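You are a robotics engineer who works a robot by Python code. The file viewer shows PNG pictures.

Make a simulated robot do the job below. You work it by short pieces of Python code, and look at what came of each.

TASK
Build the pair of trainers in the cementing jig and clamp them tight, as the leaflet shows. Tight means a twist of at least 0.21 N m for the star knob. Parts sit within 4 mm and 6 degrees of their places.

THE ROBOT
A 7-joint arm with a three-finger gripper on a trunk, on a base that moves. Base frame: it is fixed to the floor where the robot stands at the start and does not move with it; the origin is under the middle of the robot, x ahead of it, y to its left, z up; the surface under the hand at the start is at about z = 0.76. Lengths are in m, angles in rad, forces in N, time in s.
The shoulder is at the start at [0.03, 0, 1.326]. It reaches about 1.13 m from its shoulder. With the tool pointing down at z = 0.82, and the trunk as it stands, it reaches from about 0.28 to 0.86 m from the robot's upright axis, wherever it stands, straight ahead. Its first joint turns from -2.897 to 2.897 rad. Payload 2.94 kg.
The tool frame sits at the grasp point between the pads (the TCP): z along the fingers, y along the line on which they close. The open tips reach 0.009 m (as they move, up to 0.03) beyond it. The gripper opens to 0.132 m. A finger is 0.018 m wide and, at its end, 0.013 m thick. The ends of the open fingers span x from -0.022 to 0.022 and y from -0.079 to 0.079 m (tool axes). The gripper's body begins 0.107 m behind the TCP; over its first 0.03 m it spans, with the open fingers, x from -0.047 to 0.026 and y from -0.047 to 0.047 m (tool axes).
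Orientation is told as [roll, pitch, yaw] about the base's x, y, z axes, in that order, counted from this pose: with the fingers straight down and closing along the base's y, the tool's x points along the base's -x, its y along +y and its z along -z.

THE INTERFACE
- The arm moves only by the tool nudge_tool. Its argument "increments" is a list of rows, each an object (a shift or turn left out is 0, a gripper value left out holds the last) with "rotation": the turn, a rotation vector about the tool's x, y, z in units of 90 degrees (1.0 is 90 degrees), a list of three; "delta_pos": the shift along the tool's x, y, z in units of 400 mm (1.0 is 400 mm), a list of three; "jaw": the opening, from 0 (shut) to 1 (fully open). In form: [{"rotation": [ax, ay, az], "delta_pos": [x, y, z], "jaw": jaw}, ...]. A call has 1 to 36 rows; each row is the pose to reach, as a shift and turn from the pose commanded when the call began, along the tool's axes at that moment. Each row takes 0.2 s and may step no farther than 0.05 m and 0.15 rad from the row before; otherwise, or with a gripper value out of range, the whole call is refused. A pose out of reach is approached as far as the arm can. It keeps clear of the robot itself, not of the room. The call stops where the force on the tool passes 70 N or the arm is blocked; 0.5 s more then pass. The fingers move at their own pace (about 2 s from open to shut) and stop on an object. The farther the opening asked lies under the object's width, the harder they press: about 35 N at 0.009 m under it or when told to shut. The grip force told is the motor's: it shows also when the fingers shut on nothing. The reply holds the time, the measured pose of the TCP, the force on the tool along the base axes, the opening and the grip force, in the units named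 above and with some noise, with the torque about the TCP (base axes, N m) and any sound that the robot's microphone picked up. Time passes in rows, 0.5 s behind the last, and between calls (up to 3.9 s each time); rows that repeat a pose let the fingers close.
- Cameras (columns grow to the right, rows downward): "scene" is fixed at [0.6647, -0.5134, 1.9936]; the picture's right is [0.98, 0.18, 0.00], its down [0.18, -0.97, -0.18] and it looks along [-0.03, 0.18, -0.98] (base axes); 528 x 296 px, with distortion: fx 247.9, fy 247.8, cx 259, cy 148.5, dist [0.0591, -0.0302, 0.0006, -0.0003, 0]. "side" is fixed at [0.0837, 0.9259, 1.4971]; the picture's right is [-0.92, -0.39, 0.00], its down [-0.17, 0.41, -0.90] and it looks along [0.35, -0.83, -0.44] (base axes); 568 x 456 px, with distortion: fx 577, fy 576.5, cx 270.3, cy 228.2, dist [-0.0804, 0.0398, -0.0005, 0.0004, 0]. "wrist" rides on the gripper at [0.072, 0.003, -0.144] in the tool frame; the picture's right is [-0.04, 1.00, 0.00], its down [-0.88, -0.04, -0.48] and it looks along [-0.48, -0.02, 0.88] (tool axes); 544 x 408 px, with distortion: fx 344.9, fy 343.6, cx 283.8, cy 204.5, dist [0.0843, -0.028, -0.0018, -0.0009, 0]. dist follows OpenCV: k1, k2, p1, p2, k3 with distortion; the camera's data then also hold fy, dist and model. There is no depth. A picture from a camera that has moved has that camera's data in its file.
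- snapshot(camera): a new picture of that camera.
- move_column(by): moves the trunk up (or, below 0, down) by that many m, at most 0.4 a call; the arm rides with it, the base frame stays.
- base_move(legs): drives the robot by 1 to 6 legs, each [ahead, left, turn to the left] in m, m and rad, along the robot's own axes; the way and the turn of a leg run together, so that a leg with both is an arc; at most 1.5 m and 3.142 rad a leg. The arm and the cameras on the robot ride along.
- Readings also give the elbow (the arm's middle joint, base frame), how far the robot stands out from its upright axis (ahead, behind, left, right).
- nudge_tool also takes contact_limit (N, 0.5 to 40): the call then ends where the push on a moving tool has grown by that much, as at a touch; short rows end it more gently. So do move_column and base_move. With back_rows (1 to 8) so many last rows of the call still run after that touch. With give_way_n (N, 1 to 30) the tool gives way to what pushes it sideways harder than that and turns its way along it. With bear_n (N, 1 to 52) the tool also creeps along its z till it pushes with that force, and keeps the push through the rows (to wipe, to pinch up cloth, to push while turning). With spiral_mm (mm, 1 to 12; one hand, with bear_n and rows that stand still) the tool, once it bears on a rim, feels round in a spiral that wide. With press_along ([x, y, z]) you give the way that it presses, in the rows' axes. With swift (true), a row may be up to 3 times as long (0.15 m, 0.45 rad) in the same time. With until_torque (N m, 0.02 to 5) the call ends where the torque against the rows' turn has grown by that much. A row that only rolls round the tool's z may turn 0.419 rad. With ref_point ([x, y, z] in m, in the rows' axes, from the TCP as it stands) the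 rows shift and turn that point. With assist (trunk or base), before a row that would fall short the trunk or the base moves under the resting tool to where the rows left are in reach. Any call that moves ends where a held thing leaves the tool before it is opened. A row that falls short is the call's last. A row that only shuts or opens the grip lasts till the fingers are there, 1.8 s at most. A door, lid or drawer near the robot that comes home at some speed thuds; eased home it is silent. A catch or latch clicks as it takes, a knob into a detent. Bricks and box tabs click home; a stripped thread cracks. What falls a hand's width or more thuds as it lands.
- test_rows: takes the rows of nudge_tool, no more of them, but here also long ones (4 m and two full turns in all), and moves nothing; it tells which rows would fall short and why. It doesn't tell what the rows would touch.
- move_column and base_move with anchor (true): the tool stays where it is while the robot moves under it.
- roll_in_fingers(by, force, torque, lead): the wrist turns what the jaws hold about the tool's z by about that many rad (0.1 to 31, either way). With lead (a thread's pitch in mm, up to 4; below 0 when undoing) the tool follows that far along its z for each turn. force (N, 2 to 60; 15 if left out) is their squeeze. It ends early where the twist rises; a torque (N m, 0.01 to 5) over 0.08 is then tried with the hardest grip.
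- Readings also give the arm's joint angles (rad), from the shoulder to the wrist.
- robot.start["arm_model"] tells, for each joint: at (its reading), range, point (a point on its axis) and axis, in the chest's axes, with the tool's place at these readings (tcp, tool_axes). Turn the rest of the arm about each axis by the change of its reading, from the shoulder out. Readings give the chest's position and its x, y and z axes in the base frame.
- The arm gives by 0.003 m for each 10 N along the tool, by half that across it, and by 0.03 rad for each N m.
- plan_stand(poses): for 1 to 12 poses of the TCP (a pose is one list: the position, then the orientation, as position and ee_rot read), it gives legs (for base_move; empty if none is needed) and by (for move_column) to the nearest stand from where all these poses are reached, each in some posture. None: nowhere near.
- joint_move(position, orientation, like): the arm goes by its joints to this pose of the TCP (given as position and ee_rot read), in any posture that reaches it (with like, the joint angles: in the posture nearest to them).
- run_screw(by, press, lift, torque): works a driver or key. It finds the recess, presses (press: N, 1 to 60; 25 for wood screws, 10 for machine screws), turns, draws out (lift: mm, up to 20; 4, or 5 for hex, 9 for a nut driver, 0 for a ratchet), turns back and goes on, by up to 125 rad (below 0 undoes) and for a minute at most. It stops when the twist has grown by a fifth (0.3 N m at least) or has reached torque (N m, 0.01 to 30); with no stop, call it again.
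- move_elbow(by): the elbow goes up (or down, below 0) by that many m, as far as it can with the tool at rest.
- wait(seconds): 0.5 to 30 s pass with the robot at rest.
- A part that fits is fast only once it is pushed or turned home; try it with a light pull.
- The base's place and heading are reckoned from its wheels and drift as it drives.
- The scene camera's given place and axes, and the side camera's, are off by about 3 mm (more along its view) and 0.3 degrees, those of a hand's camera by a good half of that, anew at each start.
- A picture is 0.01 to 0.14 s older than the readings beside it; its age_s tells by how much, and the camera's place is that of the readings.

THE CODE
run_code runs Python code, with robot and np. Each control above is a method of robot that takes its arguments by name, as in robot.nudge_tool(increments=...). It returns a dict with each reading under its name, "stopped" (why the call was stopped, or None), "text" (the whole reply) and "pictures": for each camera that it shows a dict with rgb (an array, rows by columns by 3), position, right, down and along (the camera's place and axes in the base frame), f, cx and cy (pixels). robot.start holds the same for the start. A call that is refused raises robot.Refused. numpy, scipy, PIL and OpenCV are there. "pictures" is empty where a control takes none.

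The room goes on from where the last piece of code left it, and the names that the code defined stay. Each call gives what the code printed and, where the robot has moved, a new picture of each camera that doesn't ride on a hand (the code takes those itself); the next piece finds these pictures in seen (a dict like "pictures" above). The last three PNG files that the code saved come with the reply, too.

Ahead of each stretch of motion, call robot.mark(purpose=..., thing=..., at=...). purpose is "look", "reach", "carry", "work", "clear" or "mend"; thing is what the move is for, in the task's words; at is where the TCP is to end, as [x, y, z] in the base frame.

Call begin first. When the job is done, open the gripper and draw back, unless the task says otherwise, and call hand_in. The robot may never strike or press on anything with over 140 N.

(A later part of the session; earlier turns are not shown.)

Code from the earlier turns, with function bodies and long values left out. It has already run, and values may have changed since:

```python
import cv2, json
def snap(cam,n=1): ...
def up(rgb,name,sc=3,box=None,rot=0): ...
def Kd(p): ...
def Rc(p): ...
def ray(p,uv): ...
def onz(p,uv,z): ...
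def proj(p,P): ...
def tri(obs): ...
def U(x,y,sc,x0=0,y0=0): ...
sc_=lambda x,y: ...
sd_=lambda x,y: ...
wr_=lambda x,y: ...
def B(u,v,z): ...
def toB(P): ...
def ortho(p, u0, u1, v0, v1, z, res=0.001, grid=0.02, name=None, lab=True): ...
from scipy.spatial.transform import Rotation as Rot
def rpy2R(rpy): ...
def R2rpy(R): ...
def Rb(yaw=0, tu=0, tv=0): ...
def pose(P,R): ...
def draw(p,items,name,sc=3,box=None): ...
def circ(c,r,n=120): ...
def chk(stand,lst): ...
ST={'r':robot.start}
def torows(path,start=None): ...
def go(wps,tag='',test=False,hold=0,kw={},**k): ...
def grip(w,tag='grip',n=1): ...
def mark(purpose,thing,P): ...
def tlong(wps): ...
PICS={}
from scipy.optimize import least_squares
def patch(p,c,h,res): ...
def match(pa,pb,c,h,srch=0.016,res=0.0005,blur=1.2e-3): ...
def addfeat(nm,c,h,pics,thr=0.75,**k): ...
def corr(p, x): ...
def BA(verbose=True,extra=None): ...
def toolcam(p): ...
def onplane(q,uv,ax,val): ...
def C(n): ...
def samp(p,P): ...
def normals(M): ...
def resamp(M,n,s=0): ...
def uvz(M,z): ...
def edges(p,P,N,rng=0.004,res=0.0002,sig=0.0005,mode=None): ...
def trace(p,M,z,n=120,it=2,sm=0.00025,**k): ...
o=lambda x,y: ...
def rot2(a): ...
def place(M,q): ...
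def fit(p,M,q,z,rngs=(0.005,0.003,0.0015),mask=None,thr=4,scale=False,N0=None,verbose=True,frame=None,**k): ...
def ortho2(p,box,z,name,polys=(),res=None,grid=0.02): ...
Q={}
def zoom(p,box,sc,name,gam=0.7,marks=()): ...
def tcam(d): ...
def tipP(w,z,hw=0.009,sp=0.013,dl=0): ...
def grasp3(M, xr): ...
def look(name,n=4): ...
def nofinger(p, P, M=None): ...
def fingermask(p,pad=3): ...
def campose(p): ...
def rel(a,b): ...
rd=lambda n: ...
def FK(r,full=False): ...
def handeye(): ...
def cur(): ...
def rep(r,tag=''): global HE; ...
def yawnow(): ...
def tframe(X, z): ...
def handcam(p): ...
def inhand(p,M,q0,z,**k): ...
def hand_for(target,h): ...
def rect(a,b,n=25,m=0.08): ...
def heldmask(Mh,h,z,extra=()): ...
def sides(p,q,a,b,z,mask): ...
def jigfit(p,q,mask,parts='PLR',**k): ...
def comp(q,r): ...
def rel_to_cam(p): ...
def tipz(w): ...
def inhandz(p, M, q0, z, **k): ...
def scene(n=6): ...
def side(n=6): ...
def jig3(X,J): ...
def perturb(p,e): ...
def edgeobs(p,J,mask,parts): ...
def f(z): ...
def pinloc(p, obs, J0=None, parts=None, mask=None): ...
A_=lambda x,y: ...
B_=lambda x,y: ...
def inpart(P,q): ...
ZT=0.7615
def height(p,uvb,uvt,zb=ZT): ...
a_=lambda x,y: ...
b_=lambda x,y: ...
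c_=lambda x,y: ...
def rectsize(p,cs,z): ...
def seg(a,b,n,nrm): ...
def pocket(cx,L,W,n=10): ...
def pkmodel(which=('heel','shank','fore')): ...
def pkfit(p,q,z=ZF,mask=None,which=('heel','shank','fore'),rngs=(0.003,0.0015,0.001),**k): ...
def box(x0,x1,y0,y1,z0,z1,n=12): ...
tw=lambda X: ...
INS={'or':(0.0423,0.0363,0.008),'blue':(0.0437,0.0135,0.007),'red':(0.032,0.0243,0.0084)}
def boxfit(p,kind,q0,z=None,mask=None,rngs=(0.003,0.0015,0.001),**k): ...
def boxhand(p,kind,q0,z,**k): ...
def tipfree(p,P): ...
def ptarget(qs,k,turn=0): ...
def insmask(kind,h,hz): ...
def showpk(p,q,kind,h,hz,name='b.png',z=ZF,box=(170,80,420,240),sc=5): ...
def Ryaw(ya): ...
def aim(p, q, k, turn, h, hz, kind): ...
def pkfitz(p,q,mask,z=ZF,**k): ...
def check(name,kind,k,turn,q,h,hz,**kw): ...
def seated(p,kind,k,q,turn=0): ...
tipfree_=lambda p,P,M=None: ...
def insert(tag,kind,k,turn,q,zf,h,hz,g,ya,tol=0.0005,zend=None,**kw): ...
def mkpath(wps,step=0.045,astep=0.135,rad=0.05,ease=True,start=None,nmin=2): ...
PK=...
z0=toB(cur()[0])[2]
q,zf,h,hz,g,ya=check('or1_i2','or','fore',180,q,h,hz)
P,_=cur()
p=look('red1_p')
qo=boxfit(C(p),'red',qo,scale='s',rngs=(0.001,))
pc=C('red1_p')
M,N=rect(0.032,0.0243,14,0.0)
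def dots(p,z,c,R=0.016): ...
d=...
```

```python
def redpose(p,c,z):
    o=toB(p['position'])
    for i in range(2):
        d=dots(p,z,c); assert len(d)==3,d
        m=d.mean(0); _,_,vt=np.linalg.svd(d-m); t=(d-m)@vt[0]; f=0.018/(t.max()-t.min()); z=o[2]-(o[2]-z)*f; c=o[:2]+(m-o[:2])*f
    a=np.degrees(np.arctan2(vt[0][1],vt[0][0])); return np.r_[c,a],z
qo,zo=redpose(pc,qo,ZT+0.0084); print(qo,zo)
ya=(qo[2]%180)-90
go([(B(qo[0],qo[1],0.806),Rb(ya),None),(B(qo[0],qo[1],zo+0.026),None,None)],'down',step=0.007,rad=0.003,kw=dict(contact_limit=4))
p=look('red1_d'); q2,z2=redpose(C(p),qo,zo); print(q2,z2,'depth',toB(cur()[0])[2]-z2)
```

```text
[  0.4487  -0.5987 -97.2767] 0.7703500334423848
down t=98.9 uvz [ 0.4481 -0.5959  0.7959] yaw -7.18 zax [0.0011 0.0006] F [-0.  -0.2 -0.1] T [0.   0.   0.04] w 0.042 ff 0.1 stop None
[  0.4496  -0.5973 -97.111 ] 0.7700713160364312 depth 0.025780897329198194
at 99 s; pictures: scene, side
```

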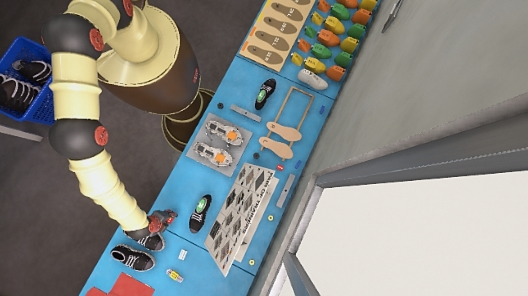

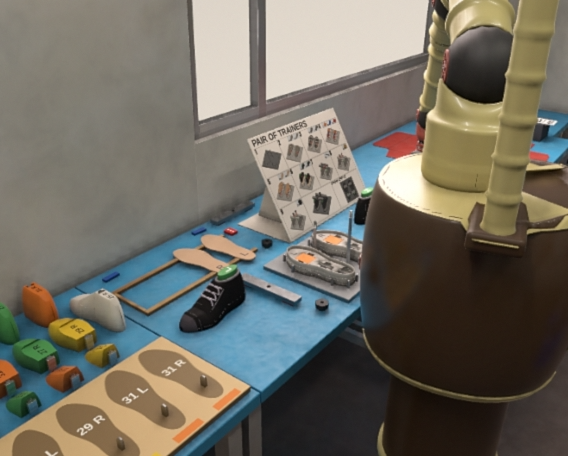

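```python
grip(0.026)
def redhand(p,z=0.026):
    hc=handcam(p); c=np.zeros(2)
    for i in range(2):
        g_=np.arange(-0.016,0.01601,0.0002); X=np.stack(np.meshgrid(c[0]+g_,c[1]+g_,indexing='ij'),-1); im=samp(hc,tframe(X,z))
        red=im[...,0]>im[...,2]+30; inner=(abs(X[...,0]-c[0])<0.007)&(abs(X[...,1]-c[1])<0.0142)
        G_=im[...,1]; thr=0.5*(np.median(G_[red&inner])+np.percentile(G_[inner],90))
        n,lab,st,_=cv2.connectedComponentsWithStats(((G_>thr)&inner).astype(np.uint8))
        d=np.array([X[lab==k].mean(0) for k in range(1,n) if 300<st[k,4]<1400]); assert len(d)==3,(d,st)
        m=d.mean(0); _,_,vt=np.linalg.svd(d-m); t=(d-m)@vt[0]; f=0.018/(t.max()-t.min())
        o=np.array([-hc['position'][0],hc['position'][1]]); z=hc['position'][2]+(z-hc['position'][2])*f; c=o+(m-o)*f
    a=np.degrees(np.arctan2(vt[0][1],vt[0][0]))%180; print('  red in hand',c,'%.2f depth %.4f'%(a,z)); return np.r_[c,a],z
_boxhand=boxhand
def boxhand(p,kind,q0,z,**k):
    return redhand(p,z) if kind=='red' else _boxhand(p,kind,q0,z,**k)
p=look('red1_g'); h,hz=redhand(p)
assert 0.028<ST['r']['grip_width']<0.035
PK0=dict(PK); PK={k:[x*0.9955 for x in v] for k,v in PK0.items()}
g,ya=hand_for(ptarget(Q['shoeR'],'heel',0),h); print(g,ya)
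P,_=cur(); mark('carry','red heel pad',B(*g,0.838))
go([(P+[0,0,0.075],None,None),(B(0.435,-0.40,0.875),Rb(-55),None),(B(g[0],g[1],0.87),Rb(ya),None),(B(g[0],g[1],0.846),Rb(ya),None)],'hover',rad=[0.03,0.05,0.012])
q,zf,h,hz,g,ya=check('red1_h','red','heel',0,Q['shoeR'],h,hz)
up(PICS['red1_h']['rgb'],'a.png',2)
```

```text
grip t=100.4 uvz [ 0.4492 -0.5964  0.7956] yaw -7.22 zax [-0.0011  0.0013] F [ 0.  -0.4  0.4] T [0.01 0.02 0.03] w 0.032 ff 20.4 stop None
    ['mean force: [-0.07, -0.02, 0.03]']
  red in hand [ 0.0027 -0.0002] 90.16 depth 0.0268
[ 0.4248 -0.2377] -90.86883243483688
hover t=104.4 uvz [ 0.4246 -0.24    0.8461] yaw -90.71 zax [0.001  0.0004] F [ 0.4  0.1 -0.1] T [ 0.01 -0.02  0.03] w 0.032 ff 20.4 stop None
  red in hand [ 0.0025 -0.0001] 90.16 depth 0.0266
  fit [ 0.4934 -0.2406 -0.7981] n 109 inl 109 rms 0.25
  floor z 0.7961
  err mm [3.64 2.75] yaw -0.25 underside over mouth 15.0 mm
at 104 s; pictures: scene, side, b.png, a.png
```

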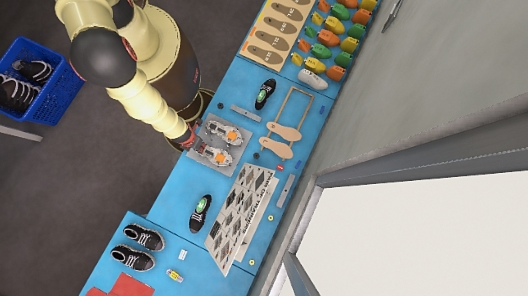

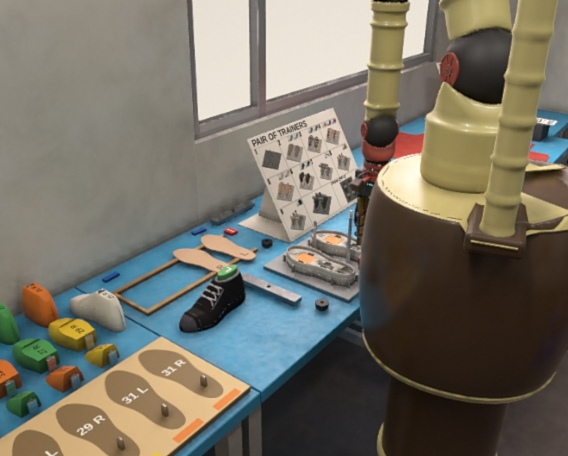

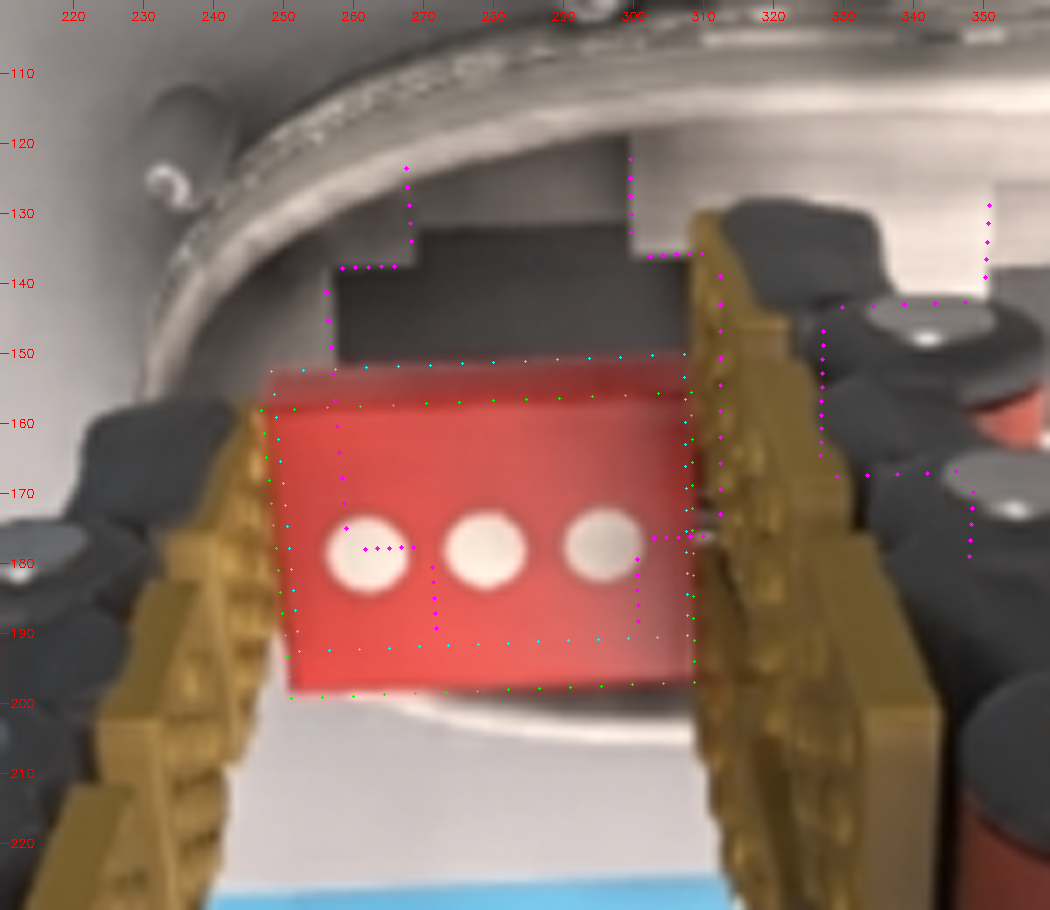

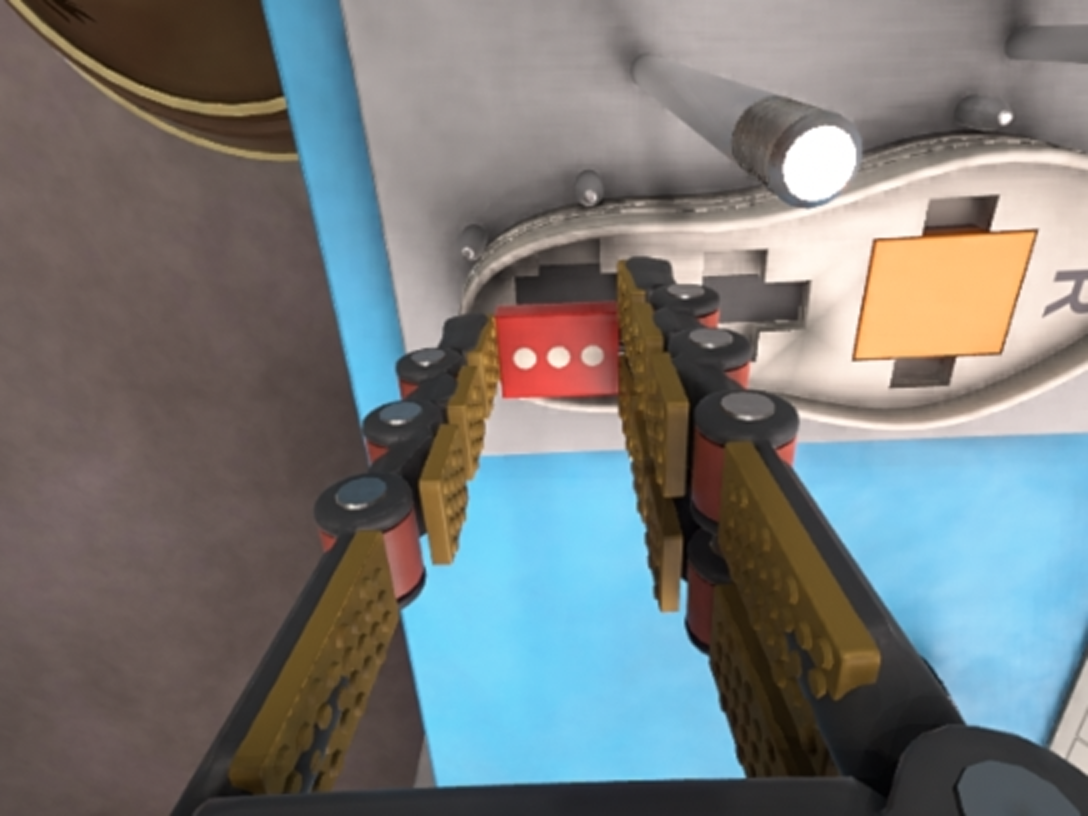

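```python
H=INS['red'][2]
go([(B(g[0]+0.0002,g[1],zf+hz+H+0.009),Ryaw(ya),None),(B(g[0]+0.0002,g[1],zf+hz+H+0.006),None,None)],'low',step=0.003,rad=0.001,kw=dict(contact_limit=2.5))
q,zf,h,hz,g,ya=check('red1_m','red','heel',0,q,h,hz)
showpk(C('red1_m'),q,'red',h,hz,z=zf,box=(225,115,340,210),sc=10)
```

```text
low t=106.0 uvz [ 0.4271 -0.2367  0.8361] yaw -91.31 zax [-0.0022  0.0002] F [-0.6 -0.7 -0.5] T [ 0.04  0.02 -0.03] w 0.032 ff 20.3 stop None
  red in hand [ 0.0026 -0.0001] 90.02 depth 0.0266
  fit [ 0.4915 -0.2406 -1.011 ] n 91 inl 91 rms 0.27
  floor z 0.7947
  err mm [-0.73 -0.24] yaw 0.29 underside over mouth 6.4 mm
at 106 s; pictures: scene, side, b.png
```

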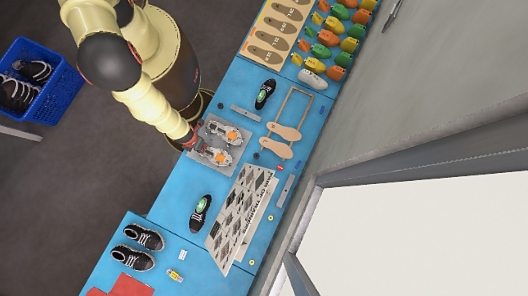

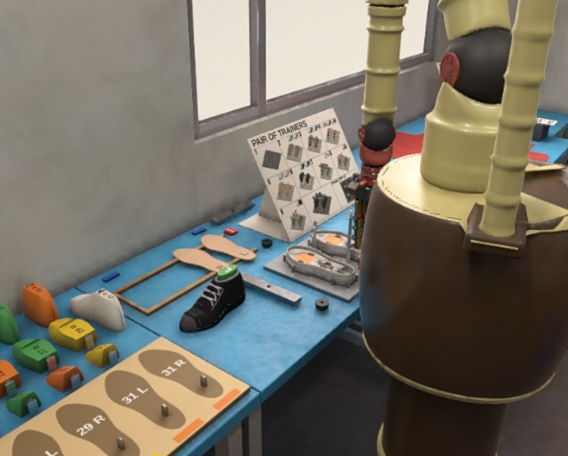

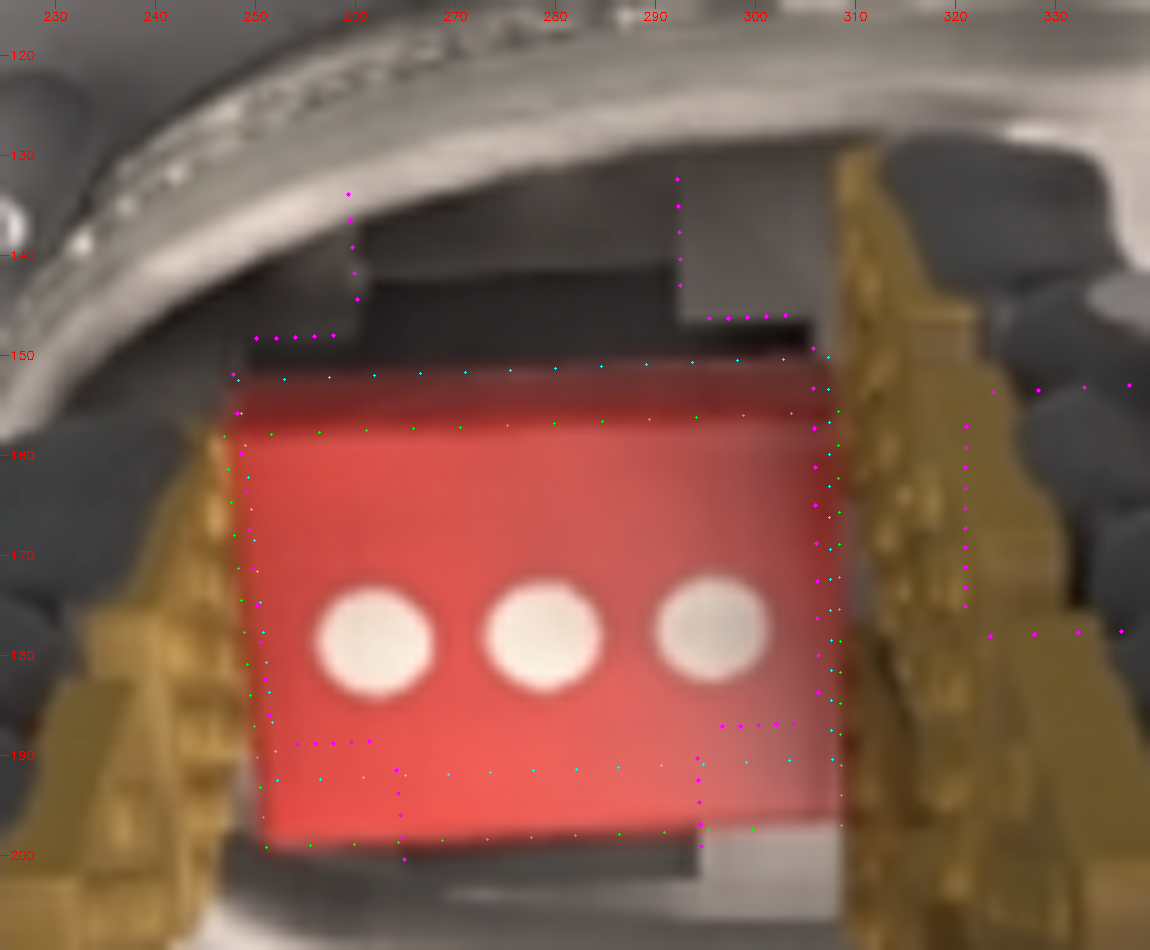

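```python
P=toB(cur()[0])
go([(B(P[0]-0.00065,P[1]-0.0005,P[2]-0.0012),Ryaw(ya),None)],'trim',step=0.001,kw=dict(contact_limit=2.5))
q,zf,h,hz,g,ya=check('red1_m2','red','heel',0,q,h,hz)
p=look('red1_m2b',12); pc=C(p); pc['rgb']=(255*(p['rgb']/255.)**0.7).astype(np.uint8)
showpk(pc,q,'red',h,hz,z=zf,box=(225,115,340,210),sc=10)
```

```text
trim t=107.3 uvz [ 0.4252 -0.2377  0.8363] yaw -90.74 zax [ 0.0021 -0.0038] F [-0.3 -0.4  0.1] T [-0.03  0.    0.03] w 0.032 ff 20.7 stop None
  red in hand [ 0.0026 -0.0001] 90.07 depth 0.0267
  fit [ 0.4907 -0.2406 -0.6697] n 97 inl 97 rms 0.26
  floor z 0.7971
  err mm [0.29 0.63] yaw 0.00 underside over mouth 4.1 mm
at 107 s; pictures: scene, side, b.png
```

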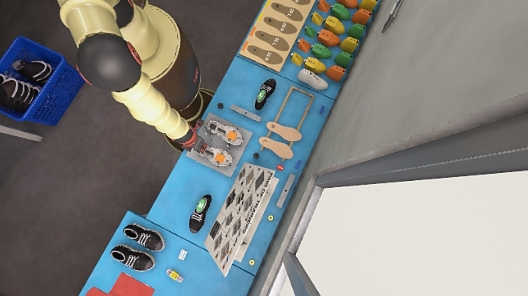

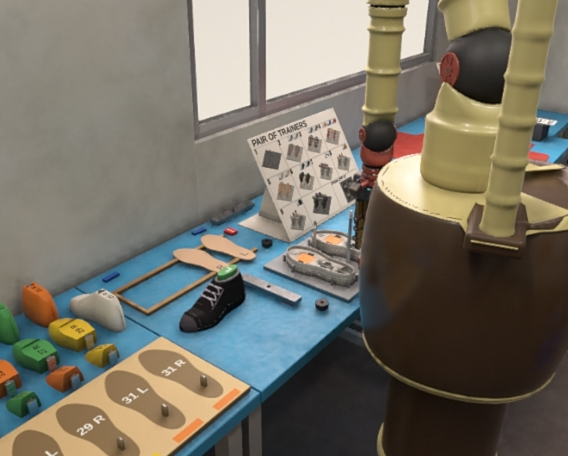

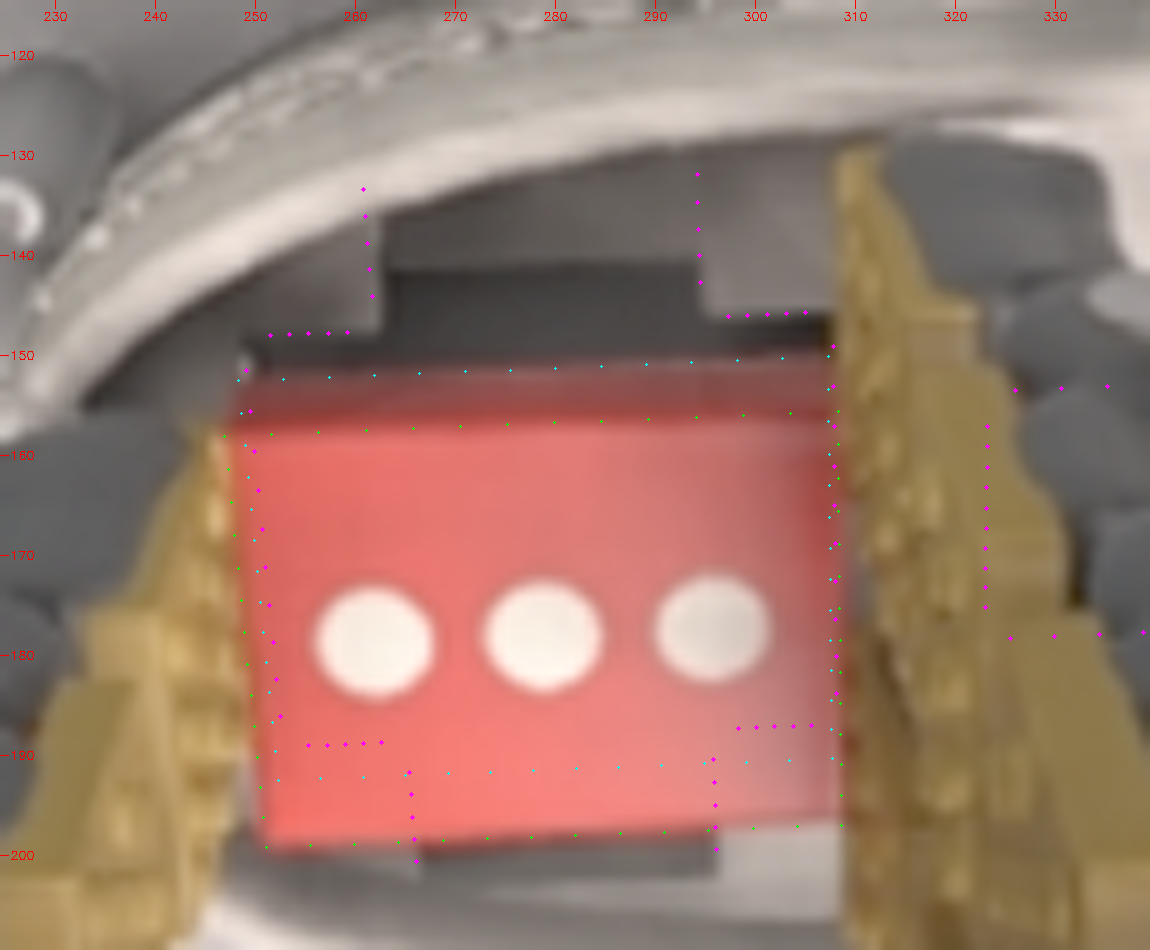

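```python
PK['heel']=[-0.0651,0.0327,0.0253]
def pocket(cx,L,W,n=10,nh=0.0089):
    S=[seg((cx+L/2,-W/2+0.002),(cx+L/2,W/2-0.002),n,(1,0)),seg((cx-L/2,-W/2+0.002),(cx-L/2,W/2-0.002),n,(-1,0))]
    for s_ in (1,-1):
        S.append(seg((cx-L/2+0.0015,s_*W/2),(cx-0.0105,s_*W/2),n//2,(0,s_))); S.append(seg((cx+0.0105,s_*W/2),(cx+L/2-0.0015,s_*W/2),n//2,(0,s_)))
    for s_ in (1,-1):
        S.append(seg((cx+nh,s_*(W/2+0.0012)),(cx+nh,s_*(W/2+0.007)),n//2,(1,0))); S.append(seg((cx-nh,s_*(W/2+0.0012)),(cx-nh,s_*(W/2+0.007)),n//2,(-1,0)))
    return S
def local(name,kind,k,turn,q,zf,h,hz,show=True):
    p=PICS[name]; pc=C(p); pc['rgb']=(255*(p['rgb']/255.)**0.75).astype(np.uint8); mk=insmask(kind,h,hz)
    M,N=pkmodel(); P=uvz(place(M,q),zf); N3=uvz(N@rot2(q[2]).T,0)
    d,b=edges(pc,P,N3,rng=0.0011,sig=0.0004,mode=(1,1,1)); ok=(b>5)&mk(pc,P); uv=proj(pc,(P+N3*d[:,None])[ok]); M=M[ok];N=N[ok]
    near=abs(M[:,0]-PK[k][0])<PK[k][1]/2+0.002; sg_=np.where(near,0.00012,0.0003)
    r_=ray(pc,uv); o=pc['position']; c=uvz(ptarget(q,k)[:2],zf)
    def f(z):
        n=np.array([z[4],z[5],1.]); t=((c+[0,0,z[3]]-o)@n)/(r_@n); X=(toB(o+r_*t[:,None])[:,:2]-z[:2])@rot2(z[2])
        e=((X-M)*N).sum(1)/sg_; return np.r_[np.sign(e)*np.sqrt(2*(np.sqrt(1+e*e)-1)),z[4:]/0.004]
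    s_=least_squares(f,np.r_[q,0,0,0],x_scale=[1e-3,1e-3,0.1,1e-3,1e-3,1e-3]); z=s_.x; sd=np.sqrt(np.diag(np.linalg.inv(s_.jac.T@s_.jac)))
    q2=z[:3]; zf2=zf+z[3]; Pn,Rn=campose(p); g,ya=hand_for(ptarget(q2,k,turn),h); g=g-toB(Rn[:,2])[:2]*(hz+INS[kind][2]); Pn=toB(Pn)
    yn=Rot.from_matrix(Rn@Rb().T).as_euler('zxy',degrees=True)[0]
    print('  local',name,'n',near.sum(),len(M),'err mm',((g-Pn[:2])*1000).round(2),'yaw %.2f'%(ya-yn),'gap %.1f +-%.1f'%(1000*(Pn[2]-hz-INS[kind][2]-zf2),1000*sd[3]))
    if show: showpk(pc,q2,kind,h,hz,z=zf2,box=(225,115,340,210),sc=10)
    return q2,zf2,g,ya
for n in ('red1_h','red1_m','red1_m2','red1_m2b'):
    q_,zf_=pkfitz(C(n),q,insmask('red',h,hz)); out=local(n,'red','heel',0,q_,zf_,h,hz)
```

```text
fit [ 0.4933 -0.2406 -0.7698] n 108 inl 108 rms 0.25
  floor z 0.7962
  local red1_h n 19 108 err mm [3.85 2.62] yaw -0.03 gap 15.3 +-0.4
  fit [ 0.4913 -0.2404 -0.9918] n 91 inl 91 rms 0.25
  floor z 0.7952
  local red1_m n 16 97 err mm [-0.55 -0.6 ] yaw 0.51 gap 6.5 +-0.3
  fit [ 0.4907 -0.2406 -0.7082] n 95 inl 95 rms 0.25
  floor z 0.7972
  local red1_m2 n 11 95 err mm [0.65 0.47] yaw -0.01 gap 4.6 +-0.3
  fit [ 0.4907 -0.2406 -0.7022] n 95 inl 95 rms 0.25
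  floor z 0.7971
  local red1_m2b n 11 95 err mm [0.64 0.47] yaw -0.01 gap 4.5 +-0.3
at 107 s; pictures: b.png
```

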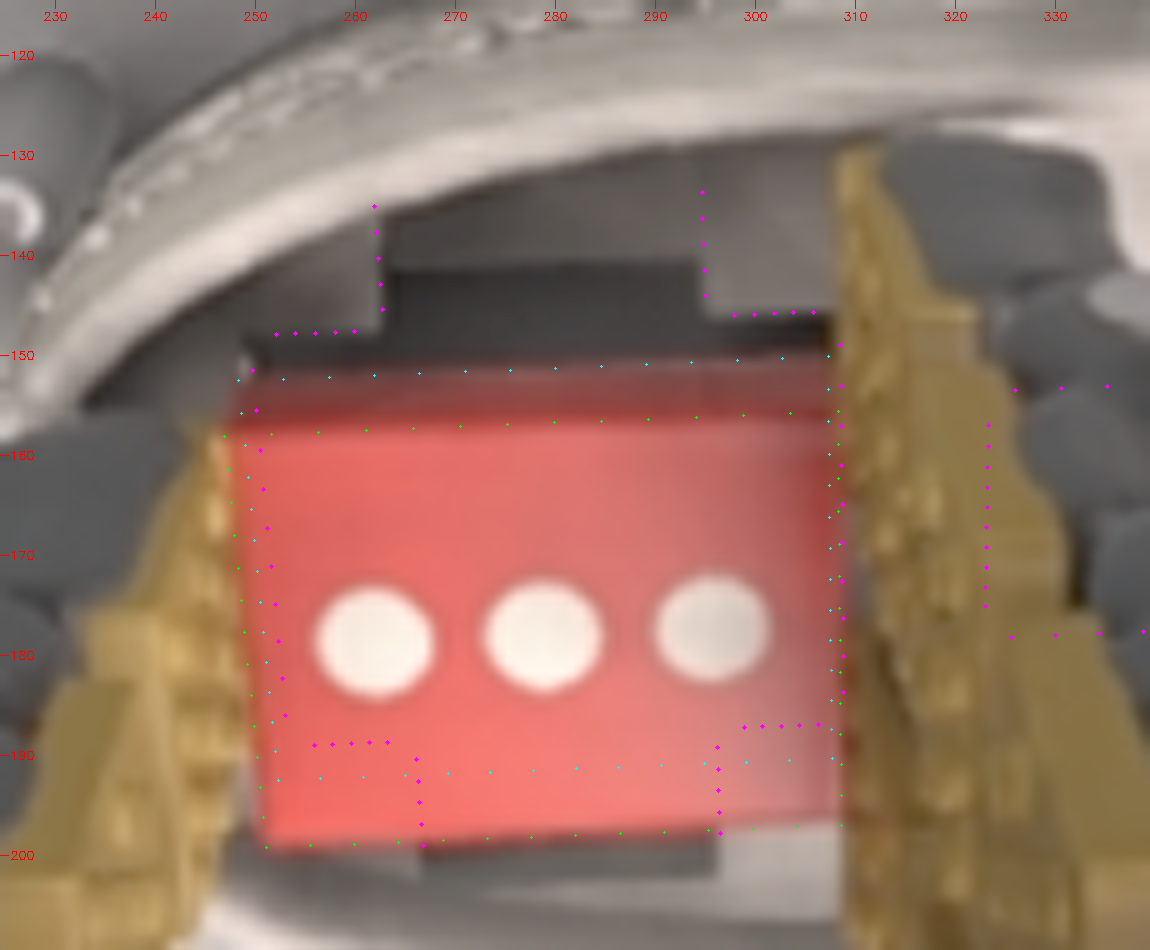

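```python
q,zf,g,ya=out; P=toB(cur()[0])
go([(B(g[0]-0.00005,g[1]-0.00005,P[2]),None,None)],'trim',step=0.001,hold=2)
p=look('red1_m3',8); h,hz=redhand(p,hz); q,zf=pkfitz(C(p),q,insmask('red',h,hz)); q,zf,g,ya=local('red1_m3','red','heel',0,q,zf,h,hz)
```

```text
trim t=108.3 uvz [ 0.4278 -0.2358  0.8344] yaw -90.75 zax [ 0.0016 -0.0014] F [-0.2  0.  -0.3] T [-0.01 -0.02  0.03] w 0.032 ff 20.3 stop None
    ['mean force: [0.18, -0.23, -0.45]']
  red in hand [ 0.0026 -0.0001] 90.07 depth 0.0267
  fit [ 0.4921 -0.2393 -0.9073] n 85 inl 85 rms 0.23
  floor z 0.7957
  local red1_m3 n 10 85 err mm [-0.69  0.26] yaw -0.22 gap 4.1 +-0.3
at 108 s; pictures: scene, side, b.png
```

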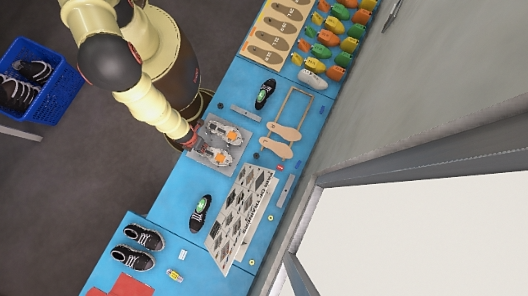

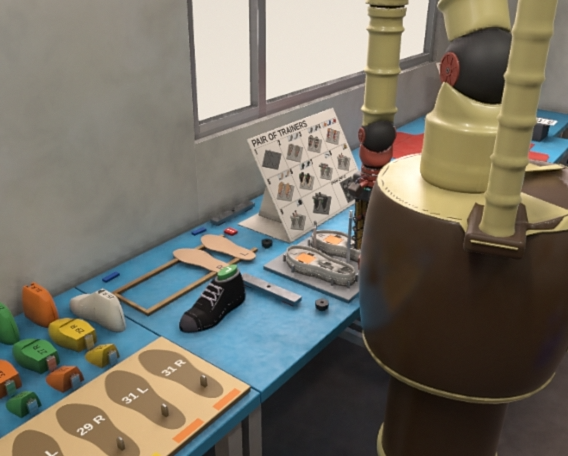

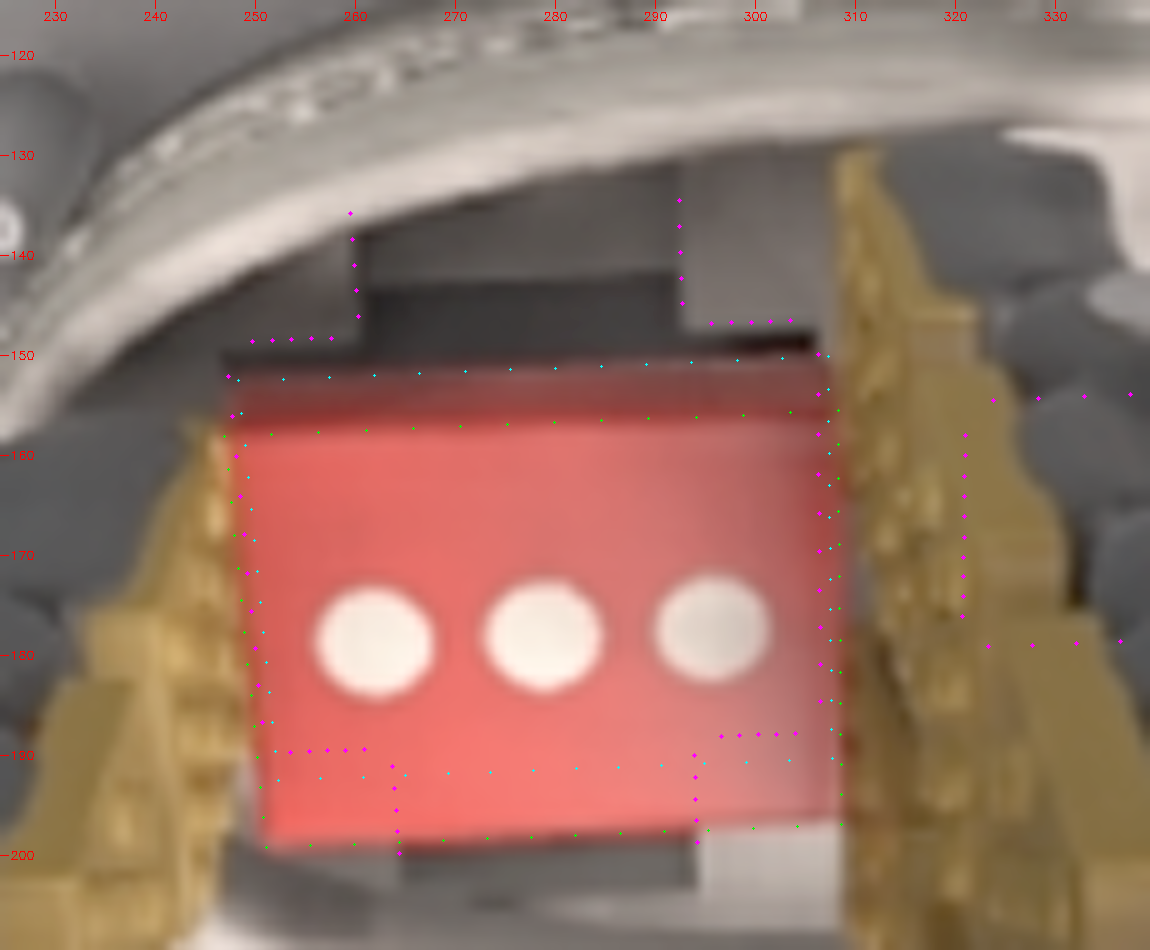

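```python
def remeasure(name,kind,k,turn,show=False):
    global q,zf,h,hz,g,ya
    p=look(name,6); h,hz=boxhand(p,kind,h,hz); q,zf=pkfitz(C(p),q,insmask(kind,h,hz)); q,zf,g,ya=local(name,kind,k,turn,q,zf,h,hz,show)
for i in range(3):
    rep(robot.wait(seconds=0.7),'wait'); remeasure('red1_w%d'%i,'red','heel',0,i==2)
```

```text
wait t=109.0 uvz [ 0.4278 -0.2357  0.8344] yaw -90.75 zax [ 0.0016 -0.0015] F [ 1.1 -0.4 -0.3] T [-0.03 -0.01  0.01] w 0.032 ff 20.3 stop None
    ['mean force: [0.03, -0.18, -0.11]']
  red in hand [ 0.0026 -0.0001] 90.09 depth 0.0267
  fit [ 0.4921 -0.2392 -0.9052] n 85 inl 85 rms 0.23
  floor z 0.7957
  local red1_w0 n 10 85 err mm [-0.66  0.28] yaw -0.24 gap 4.1 +-0.3
wait t=109.7 uvz [ 0.4278 -0.2357  0.8344] yaw -90.75 zax [ 0.0016 -0.0015] F [-0.4 -0.1  0.6] T [ 0.01 -0.01 -0.02] w 0.032 ff 20.4 stop None
    ['mean force: [0.31, 0.01, -0.19]']
  red in hand [ 0.0027 -0.    ] 90.07 depth 0.0267
  fit [ 0.4922 -0.2393 -0.8911] n 85 inl 85 rms 0.23
  floor z 0.7957
  local red1_w1 n 10 85 err mm [-0.64  0.27] yaw -0.20 gap 4.0 +-0.3
wait t=110.4 uvz [ 0.4278 -0.2357  0.8344] yaw -90.75 zax [ 0.0015 -0.0015] F [-0.7  0.7  0.1] T [0.02 0.03 0.02] w 0.032 ff 20.2 stop None
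    ['mean force: [-0.53, -0.16, 0.09]']
  red in hand [ 0.0027 -0.    ] 90.07 depth 0.0267
  fit [ 0.4921 -0.2392 -0.8885] n 85 inl 85 rms 0.22
  floor z 0.7958
  local red1_w2 n 10 85 err mm [-0.67  0.3 ] yaw -0.20 gap 4.0 +-0.3
at 110 s; pictures: scene, side, b.png
```

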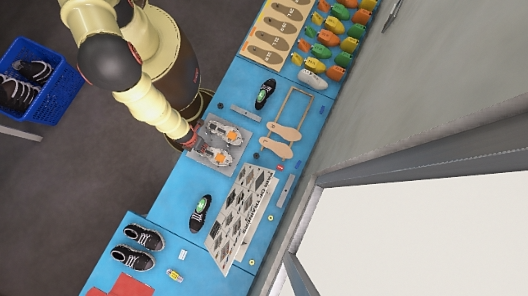

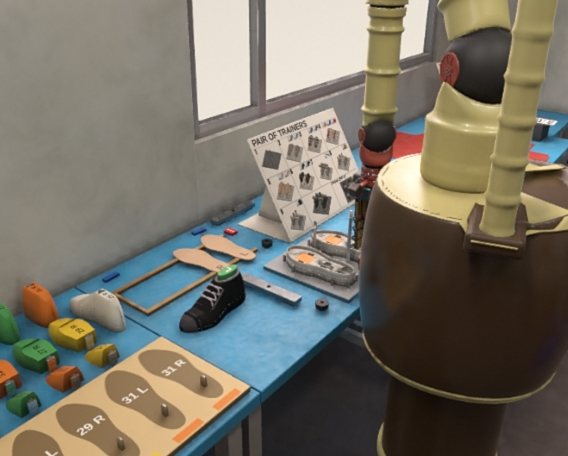

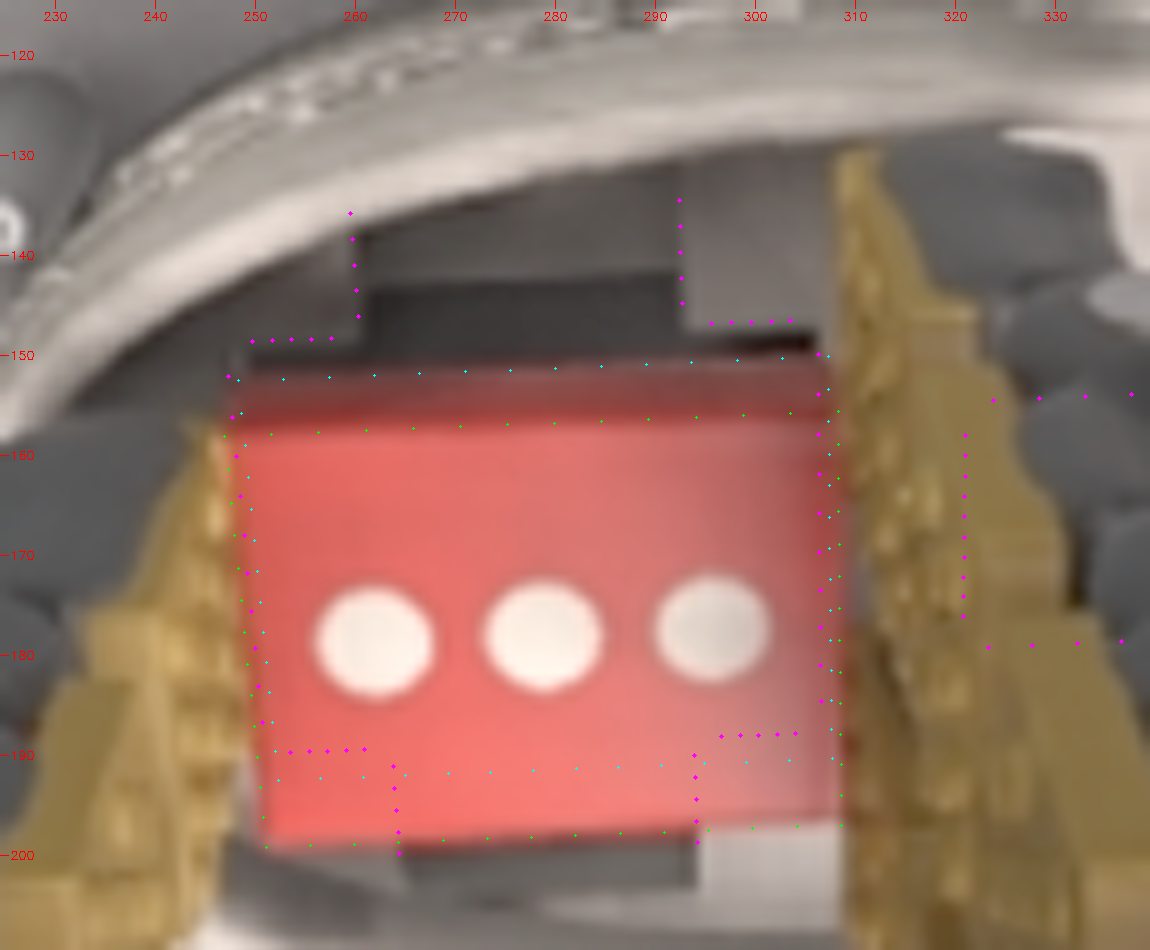

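```python
P=toB(cur()[0])
go([(B(P[0]-0.00025,P[1],P[2]),None,None)],'trim',step=0.001)
remeasure('red1_m4','red','heel',0,True)
```

```text
trim t=110.9 uvz [ 0.4277 -0.2357  0.8344] yaw -90.75 zax [ 0.0015 -0.0015] F [-0.6 -0.6 -0.1] T [ 0.    0.   -0.02] w 0.032 ff 20.5 stop None
  red in hand [0.0027 0.    ] 90.03 depth 0.0267
  fit [ 0.4922 -0.2393 -0.8951] n 85 inl 85 rms 0.23
  floor z 0.7957
  local red1_m4 n 10 85 err mm [-0.61  0.25] yaw -0.17 gap 4.1 +-0.3
at 111 s; pictures: scene, side, b.png
```

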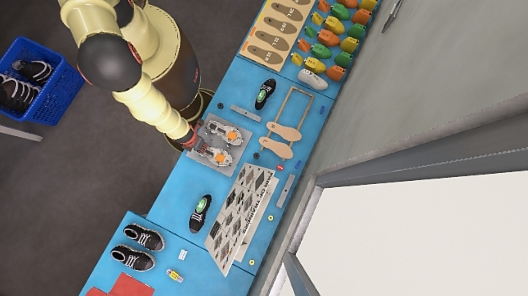

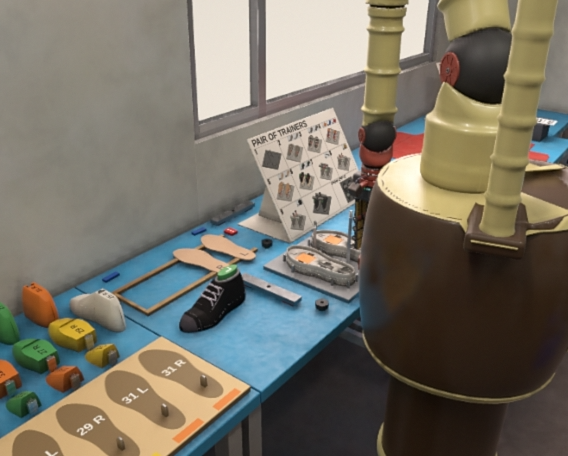

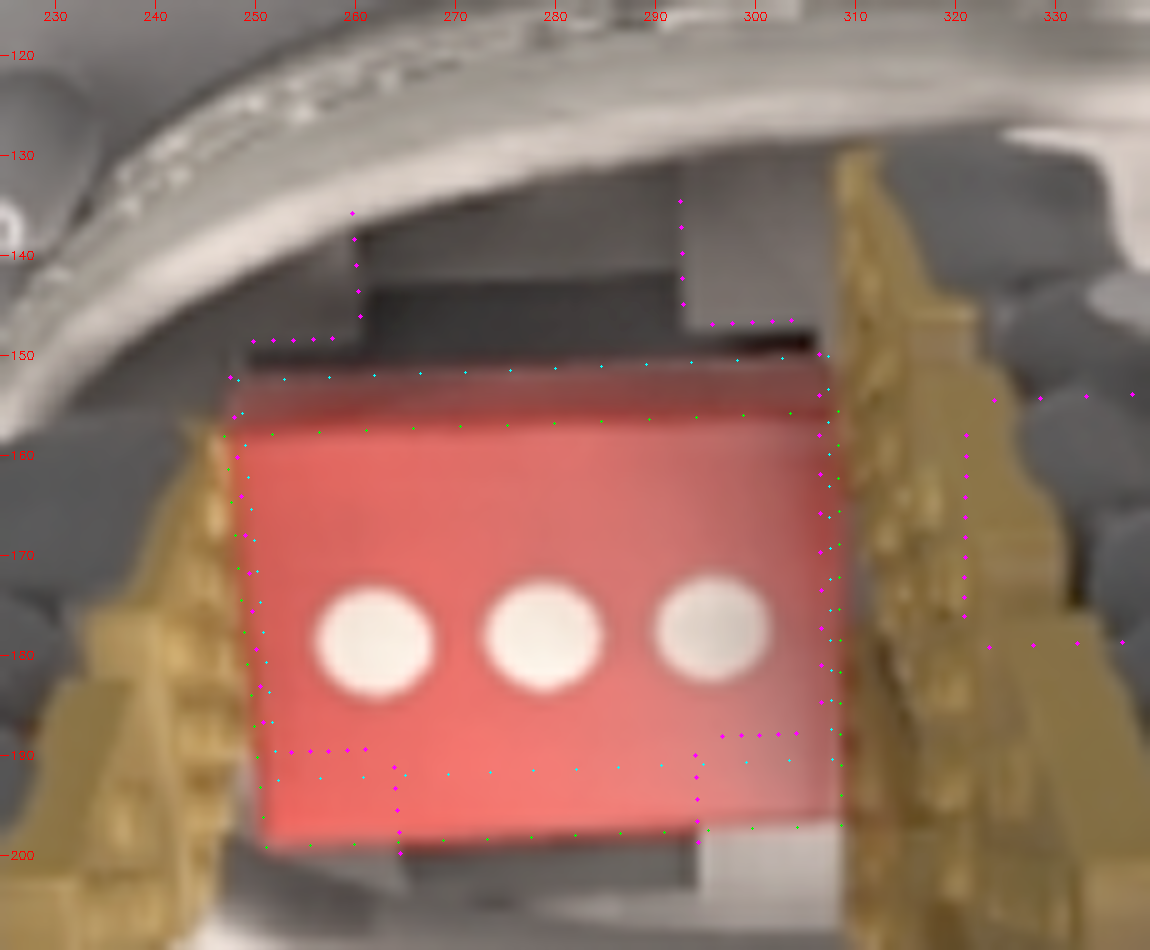

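```python
P=toB(cur()[0])
go([(B(P[0]-0.0004,P[1],P[2]),None,None)],'trim',step=0.001)
remeasure('red1_m5','red','heel',0,True)
```

```text
trim t=111.4 uvz [ 0.4277 -0.2357  0.8344] yaw -90.75 zax [ 0.0015 -0.0016] F [-0.4 -0.2 -0.9] T [ 0.01 -0.01  0.  ] w 0.032 ff 20.8 stop None
  red in hand [0.0027 0.0001] 90.03 depth 0.0267
  fit [ 0.4922 -0.2393 -0.895 ] n 85 inl 85 rms 0.23
  floor z 0.7957
  local red1_m5 n 10 85 err mm [-0.63  0.24] yaw -0.17 gap 4.1 +-0.3
at 111 s; pictures: scene, side, b.png
```

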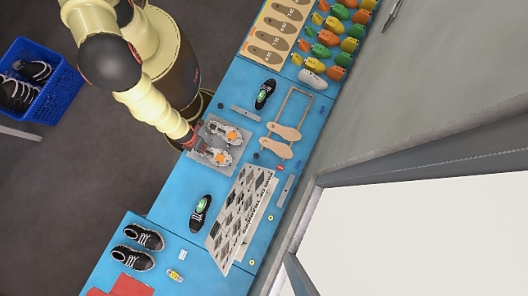

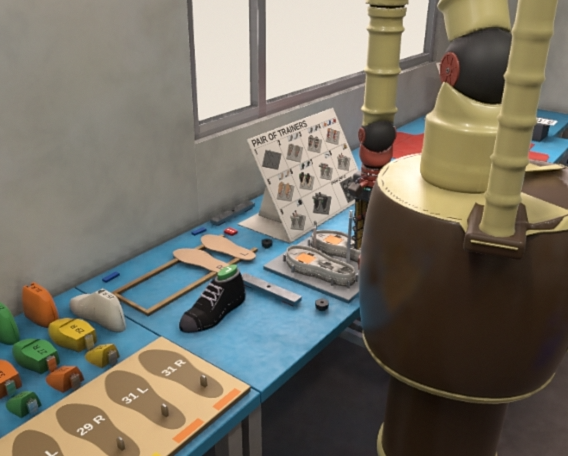

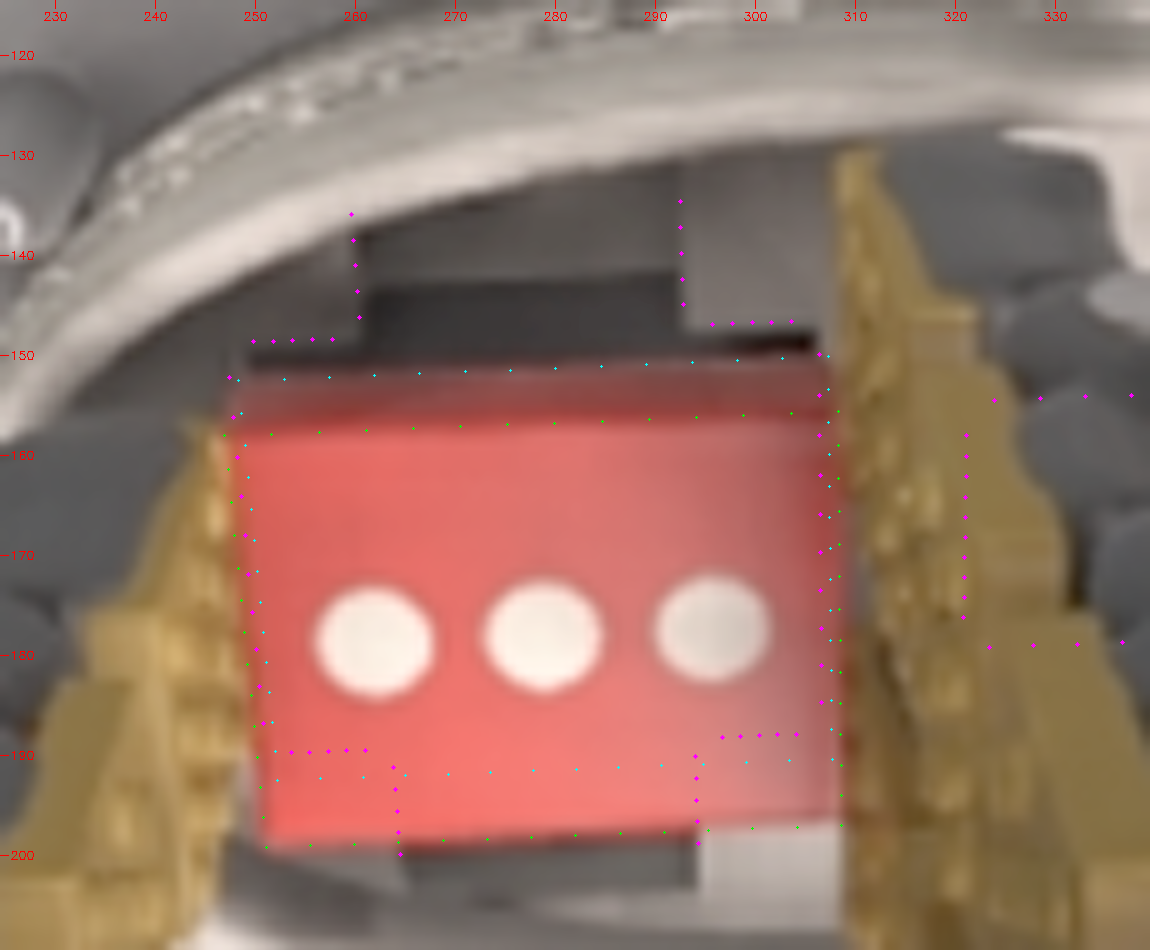

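```python
P=toB(cur()[0])
go([(B(P[0],P[1],P[2]+0.0008),None,None)],'trim',step=0.002,nmin=1,ease=False,hold=1)
remeasure('red1_m6','red','heel',0,True)
```

```text
trim t=111.9 uvz [ 0.4274 -0.2358  0.8349] yaw -90.74 zax [ 0.0016 -0.0017] F [ 1.  -0.5 -0.7] T [-0.05  0.01  0.05] w 0.032 ff 20.3 stop None
  red in hand [0.0027 0.0001] 90.03 depth 0.0267
  fit [ 0.4921 -0.2393 -0.8891] n 89 inl 89 rms 0.23
  floor z 0.7956
  local red1_m6 n 14 91 err mm [-0.37 -0.08] yaw 0.05 gap 4.9 +-0.3
at 112 s; pictures: scene, side, b.png
```

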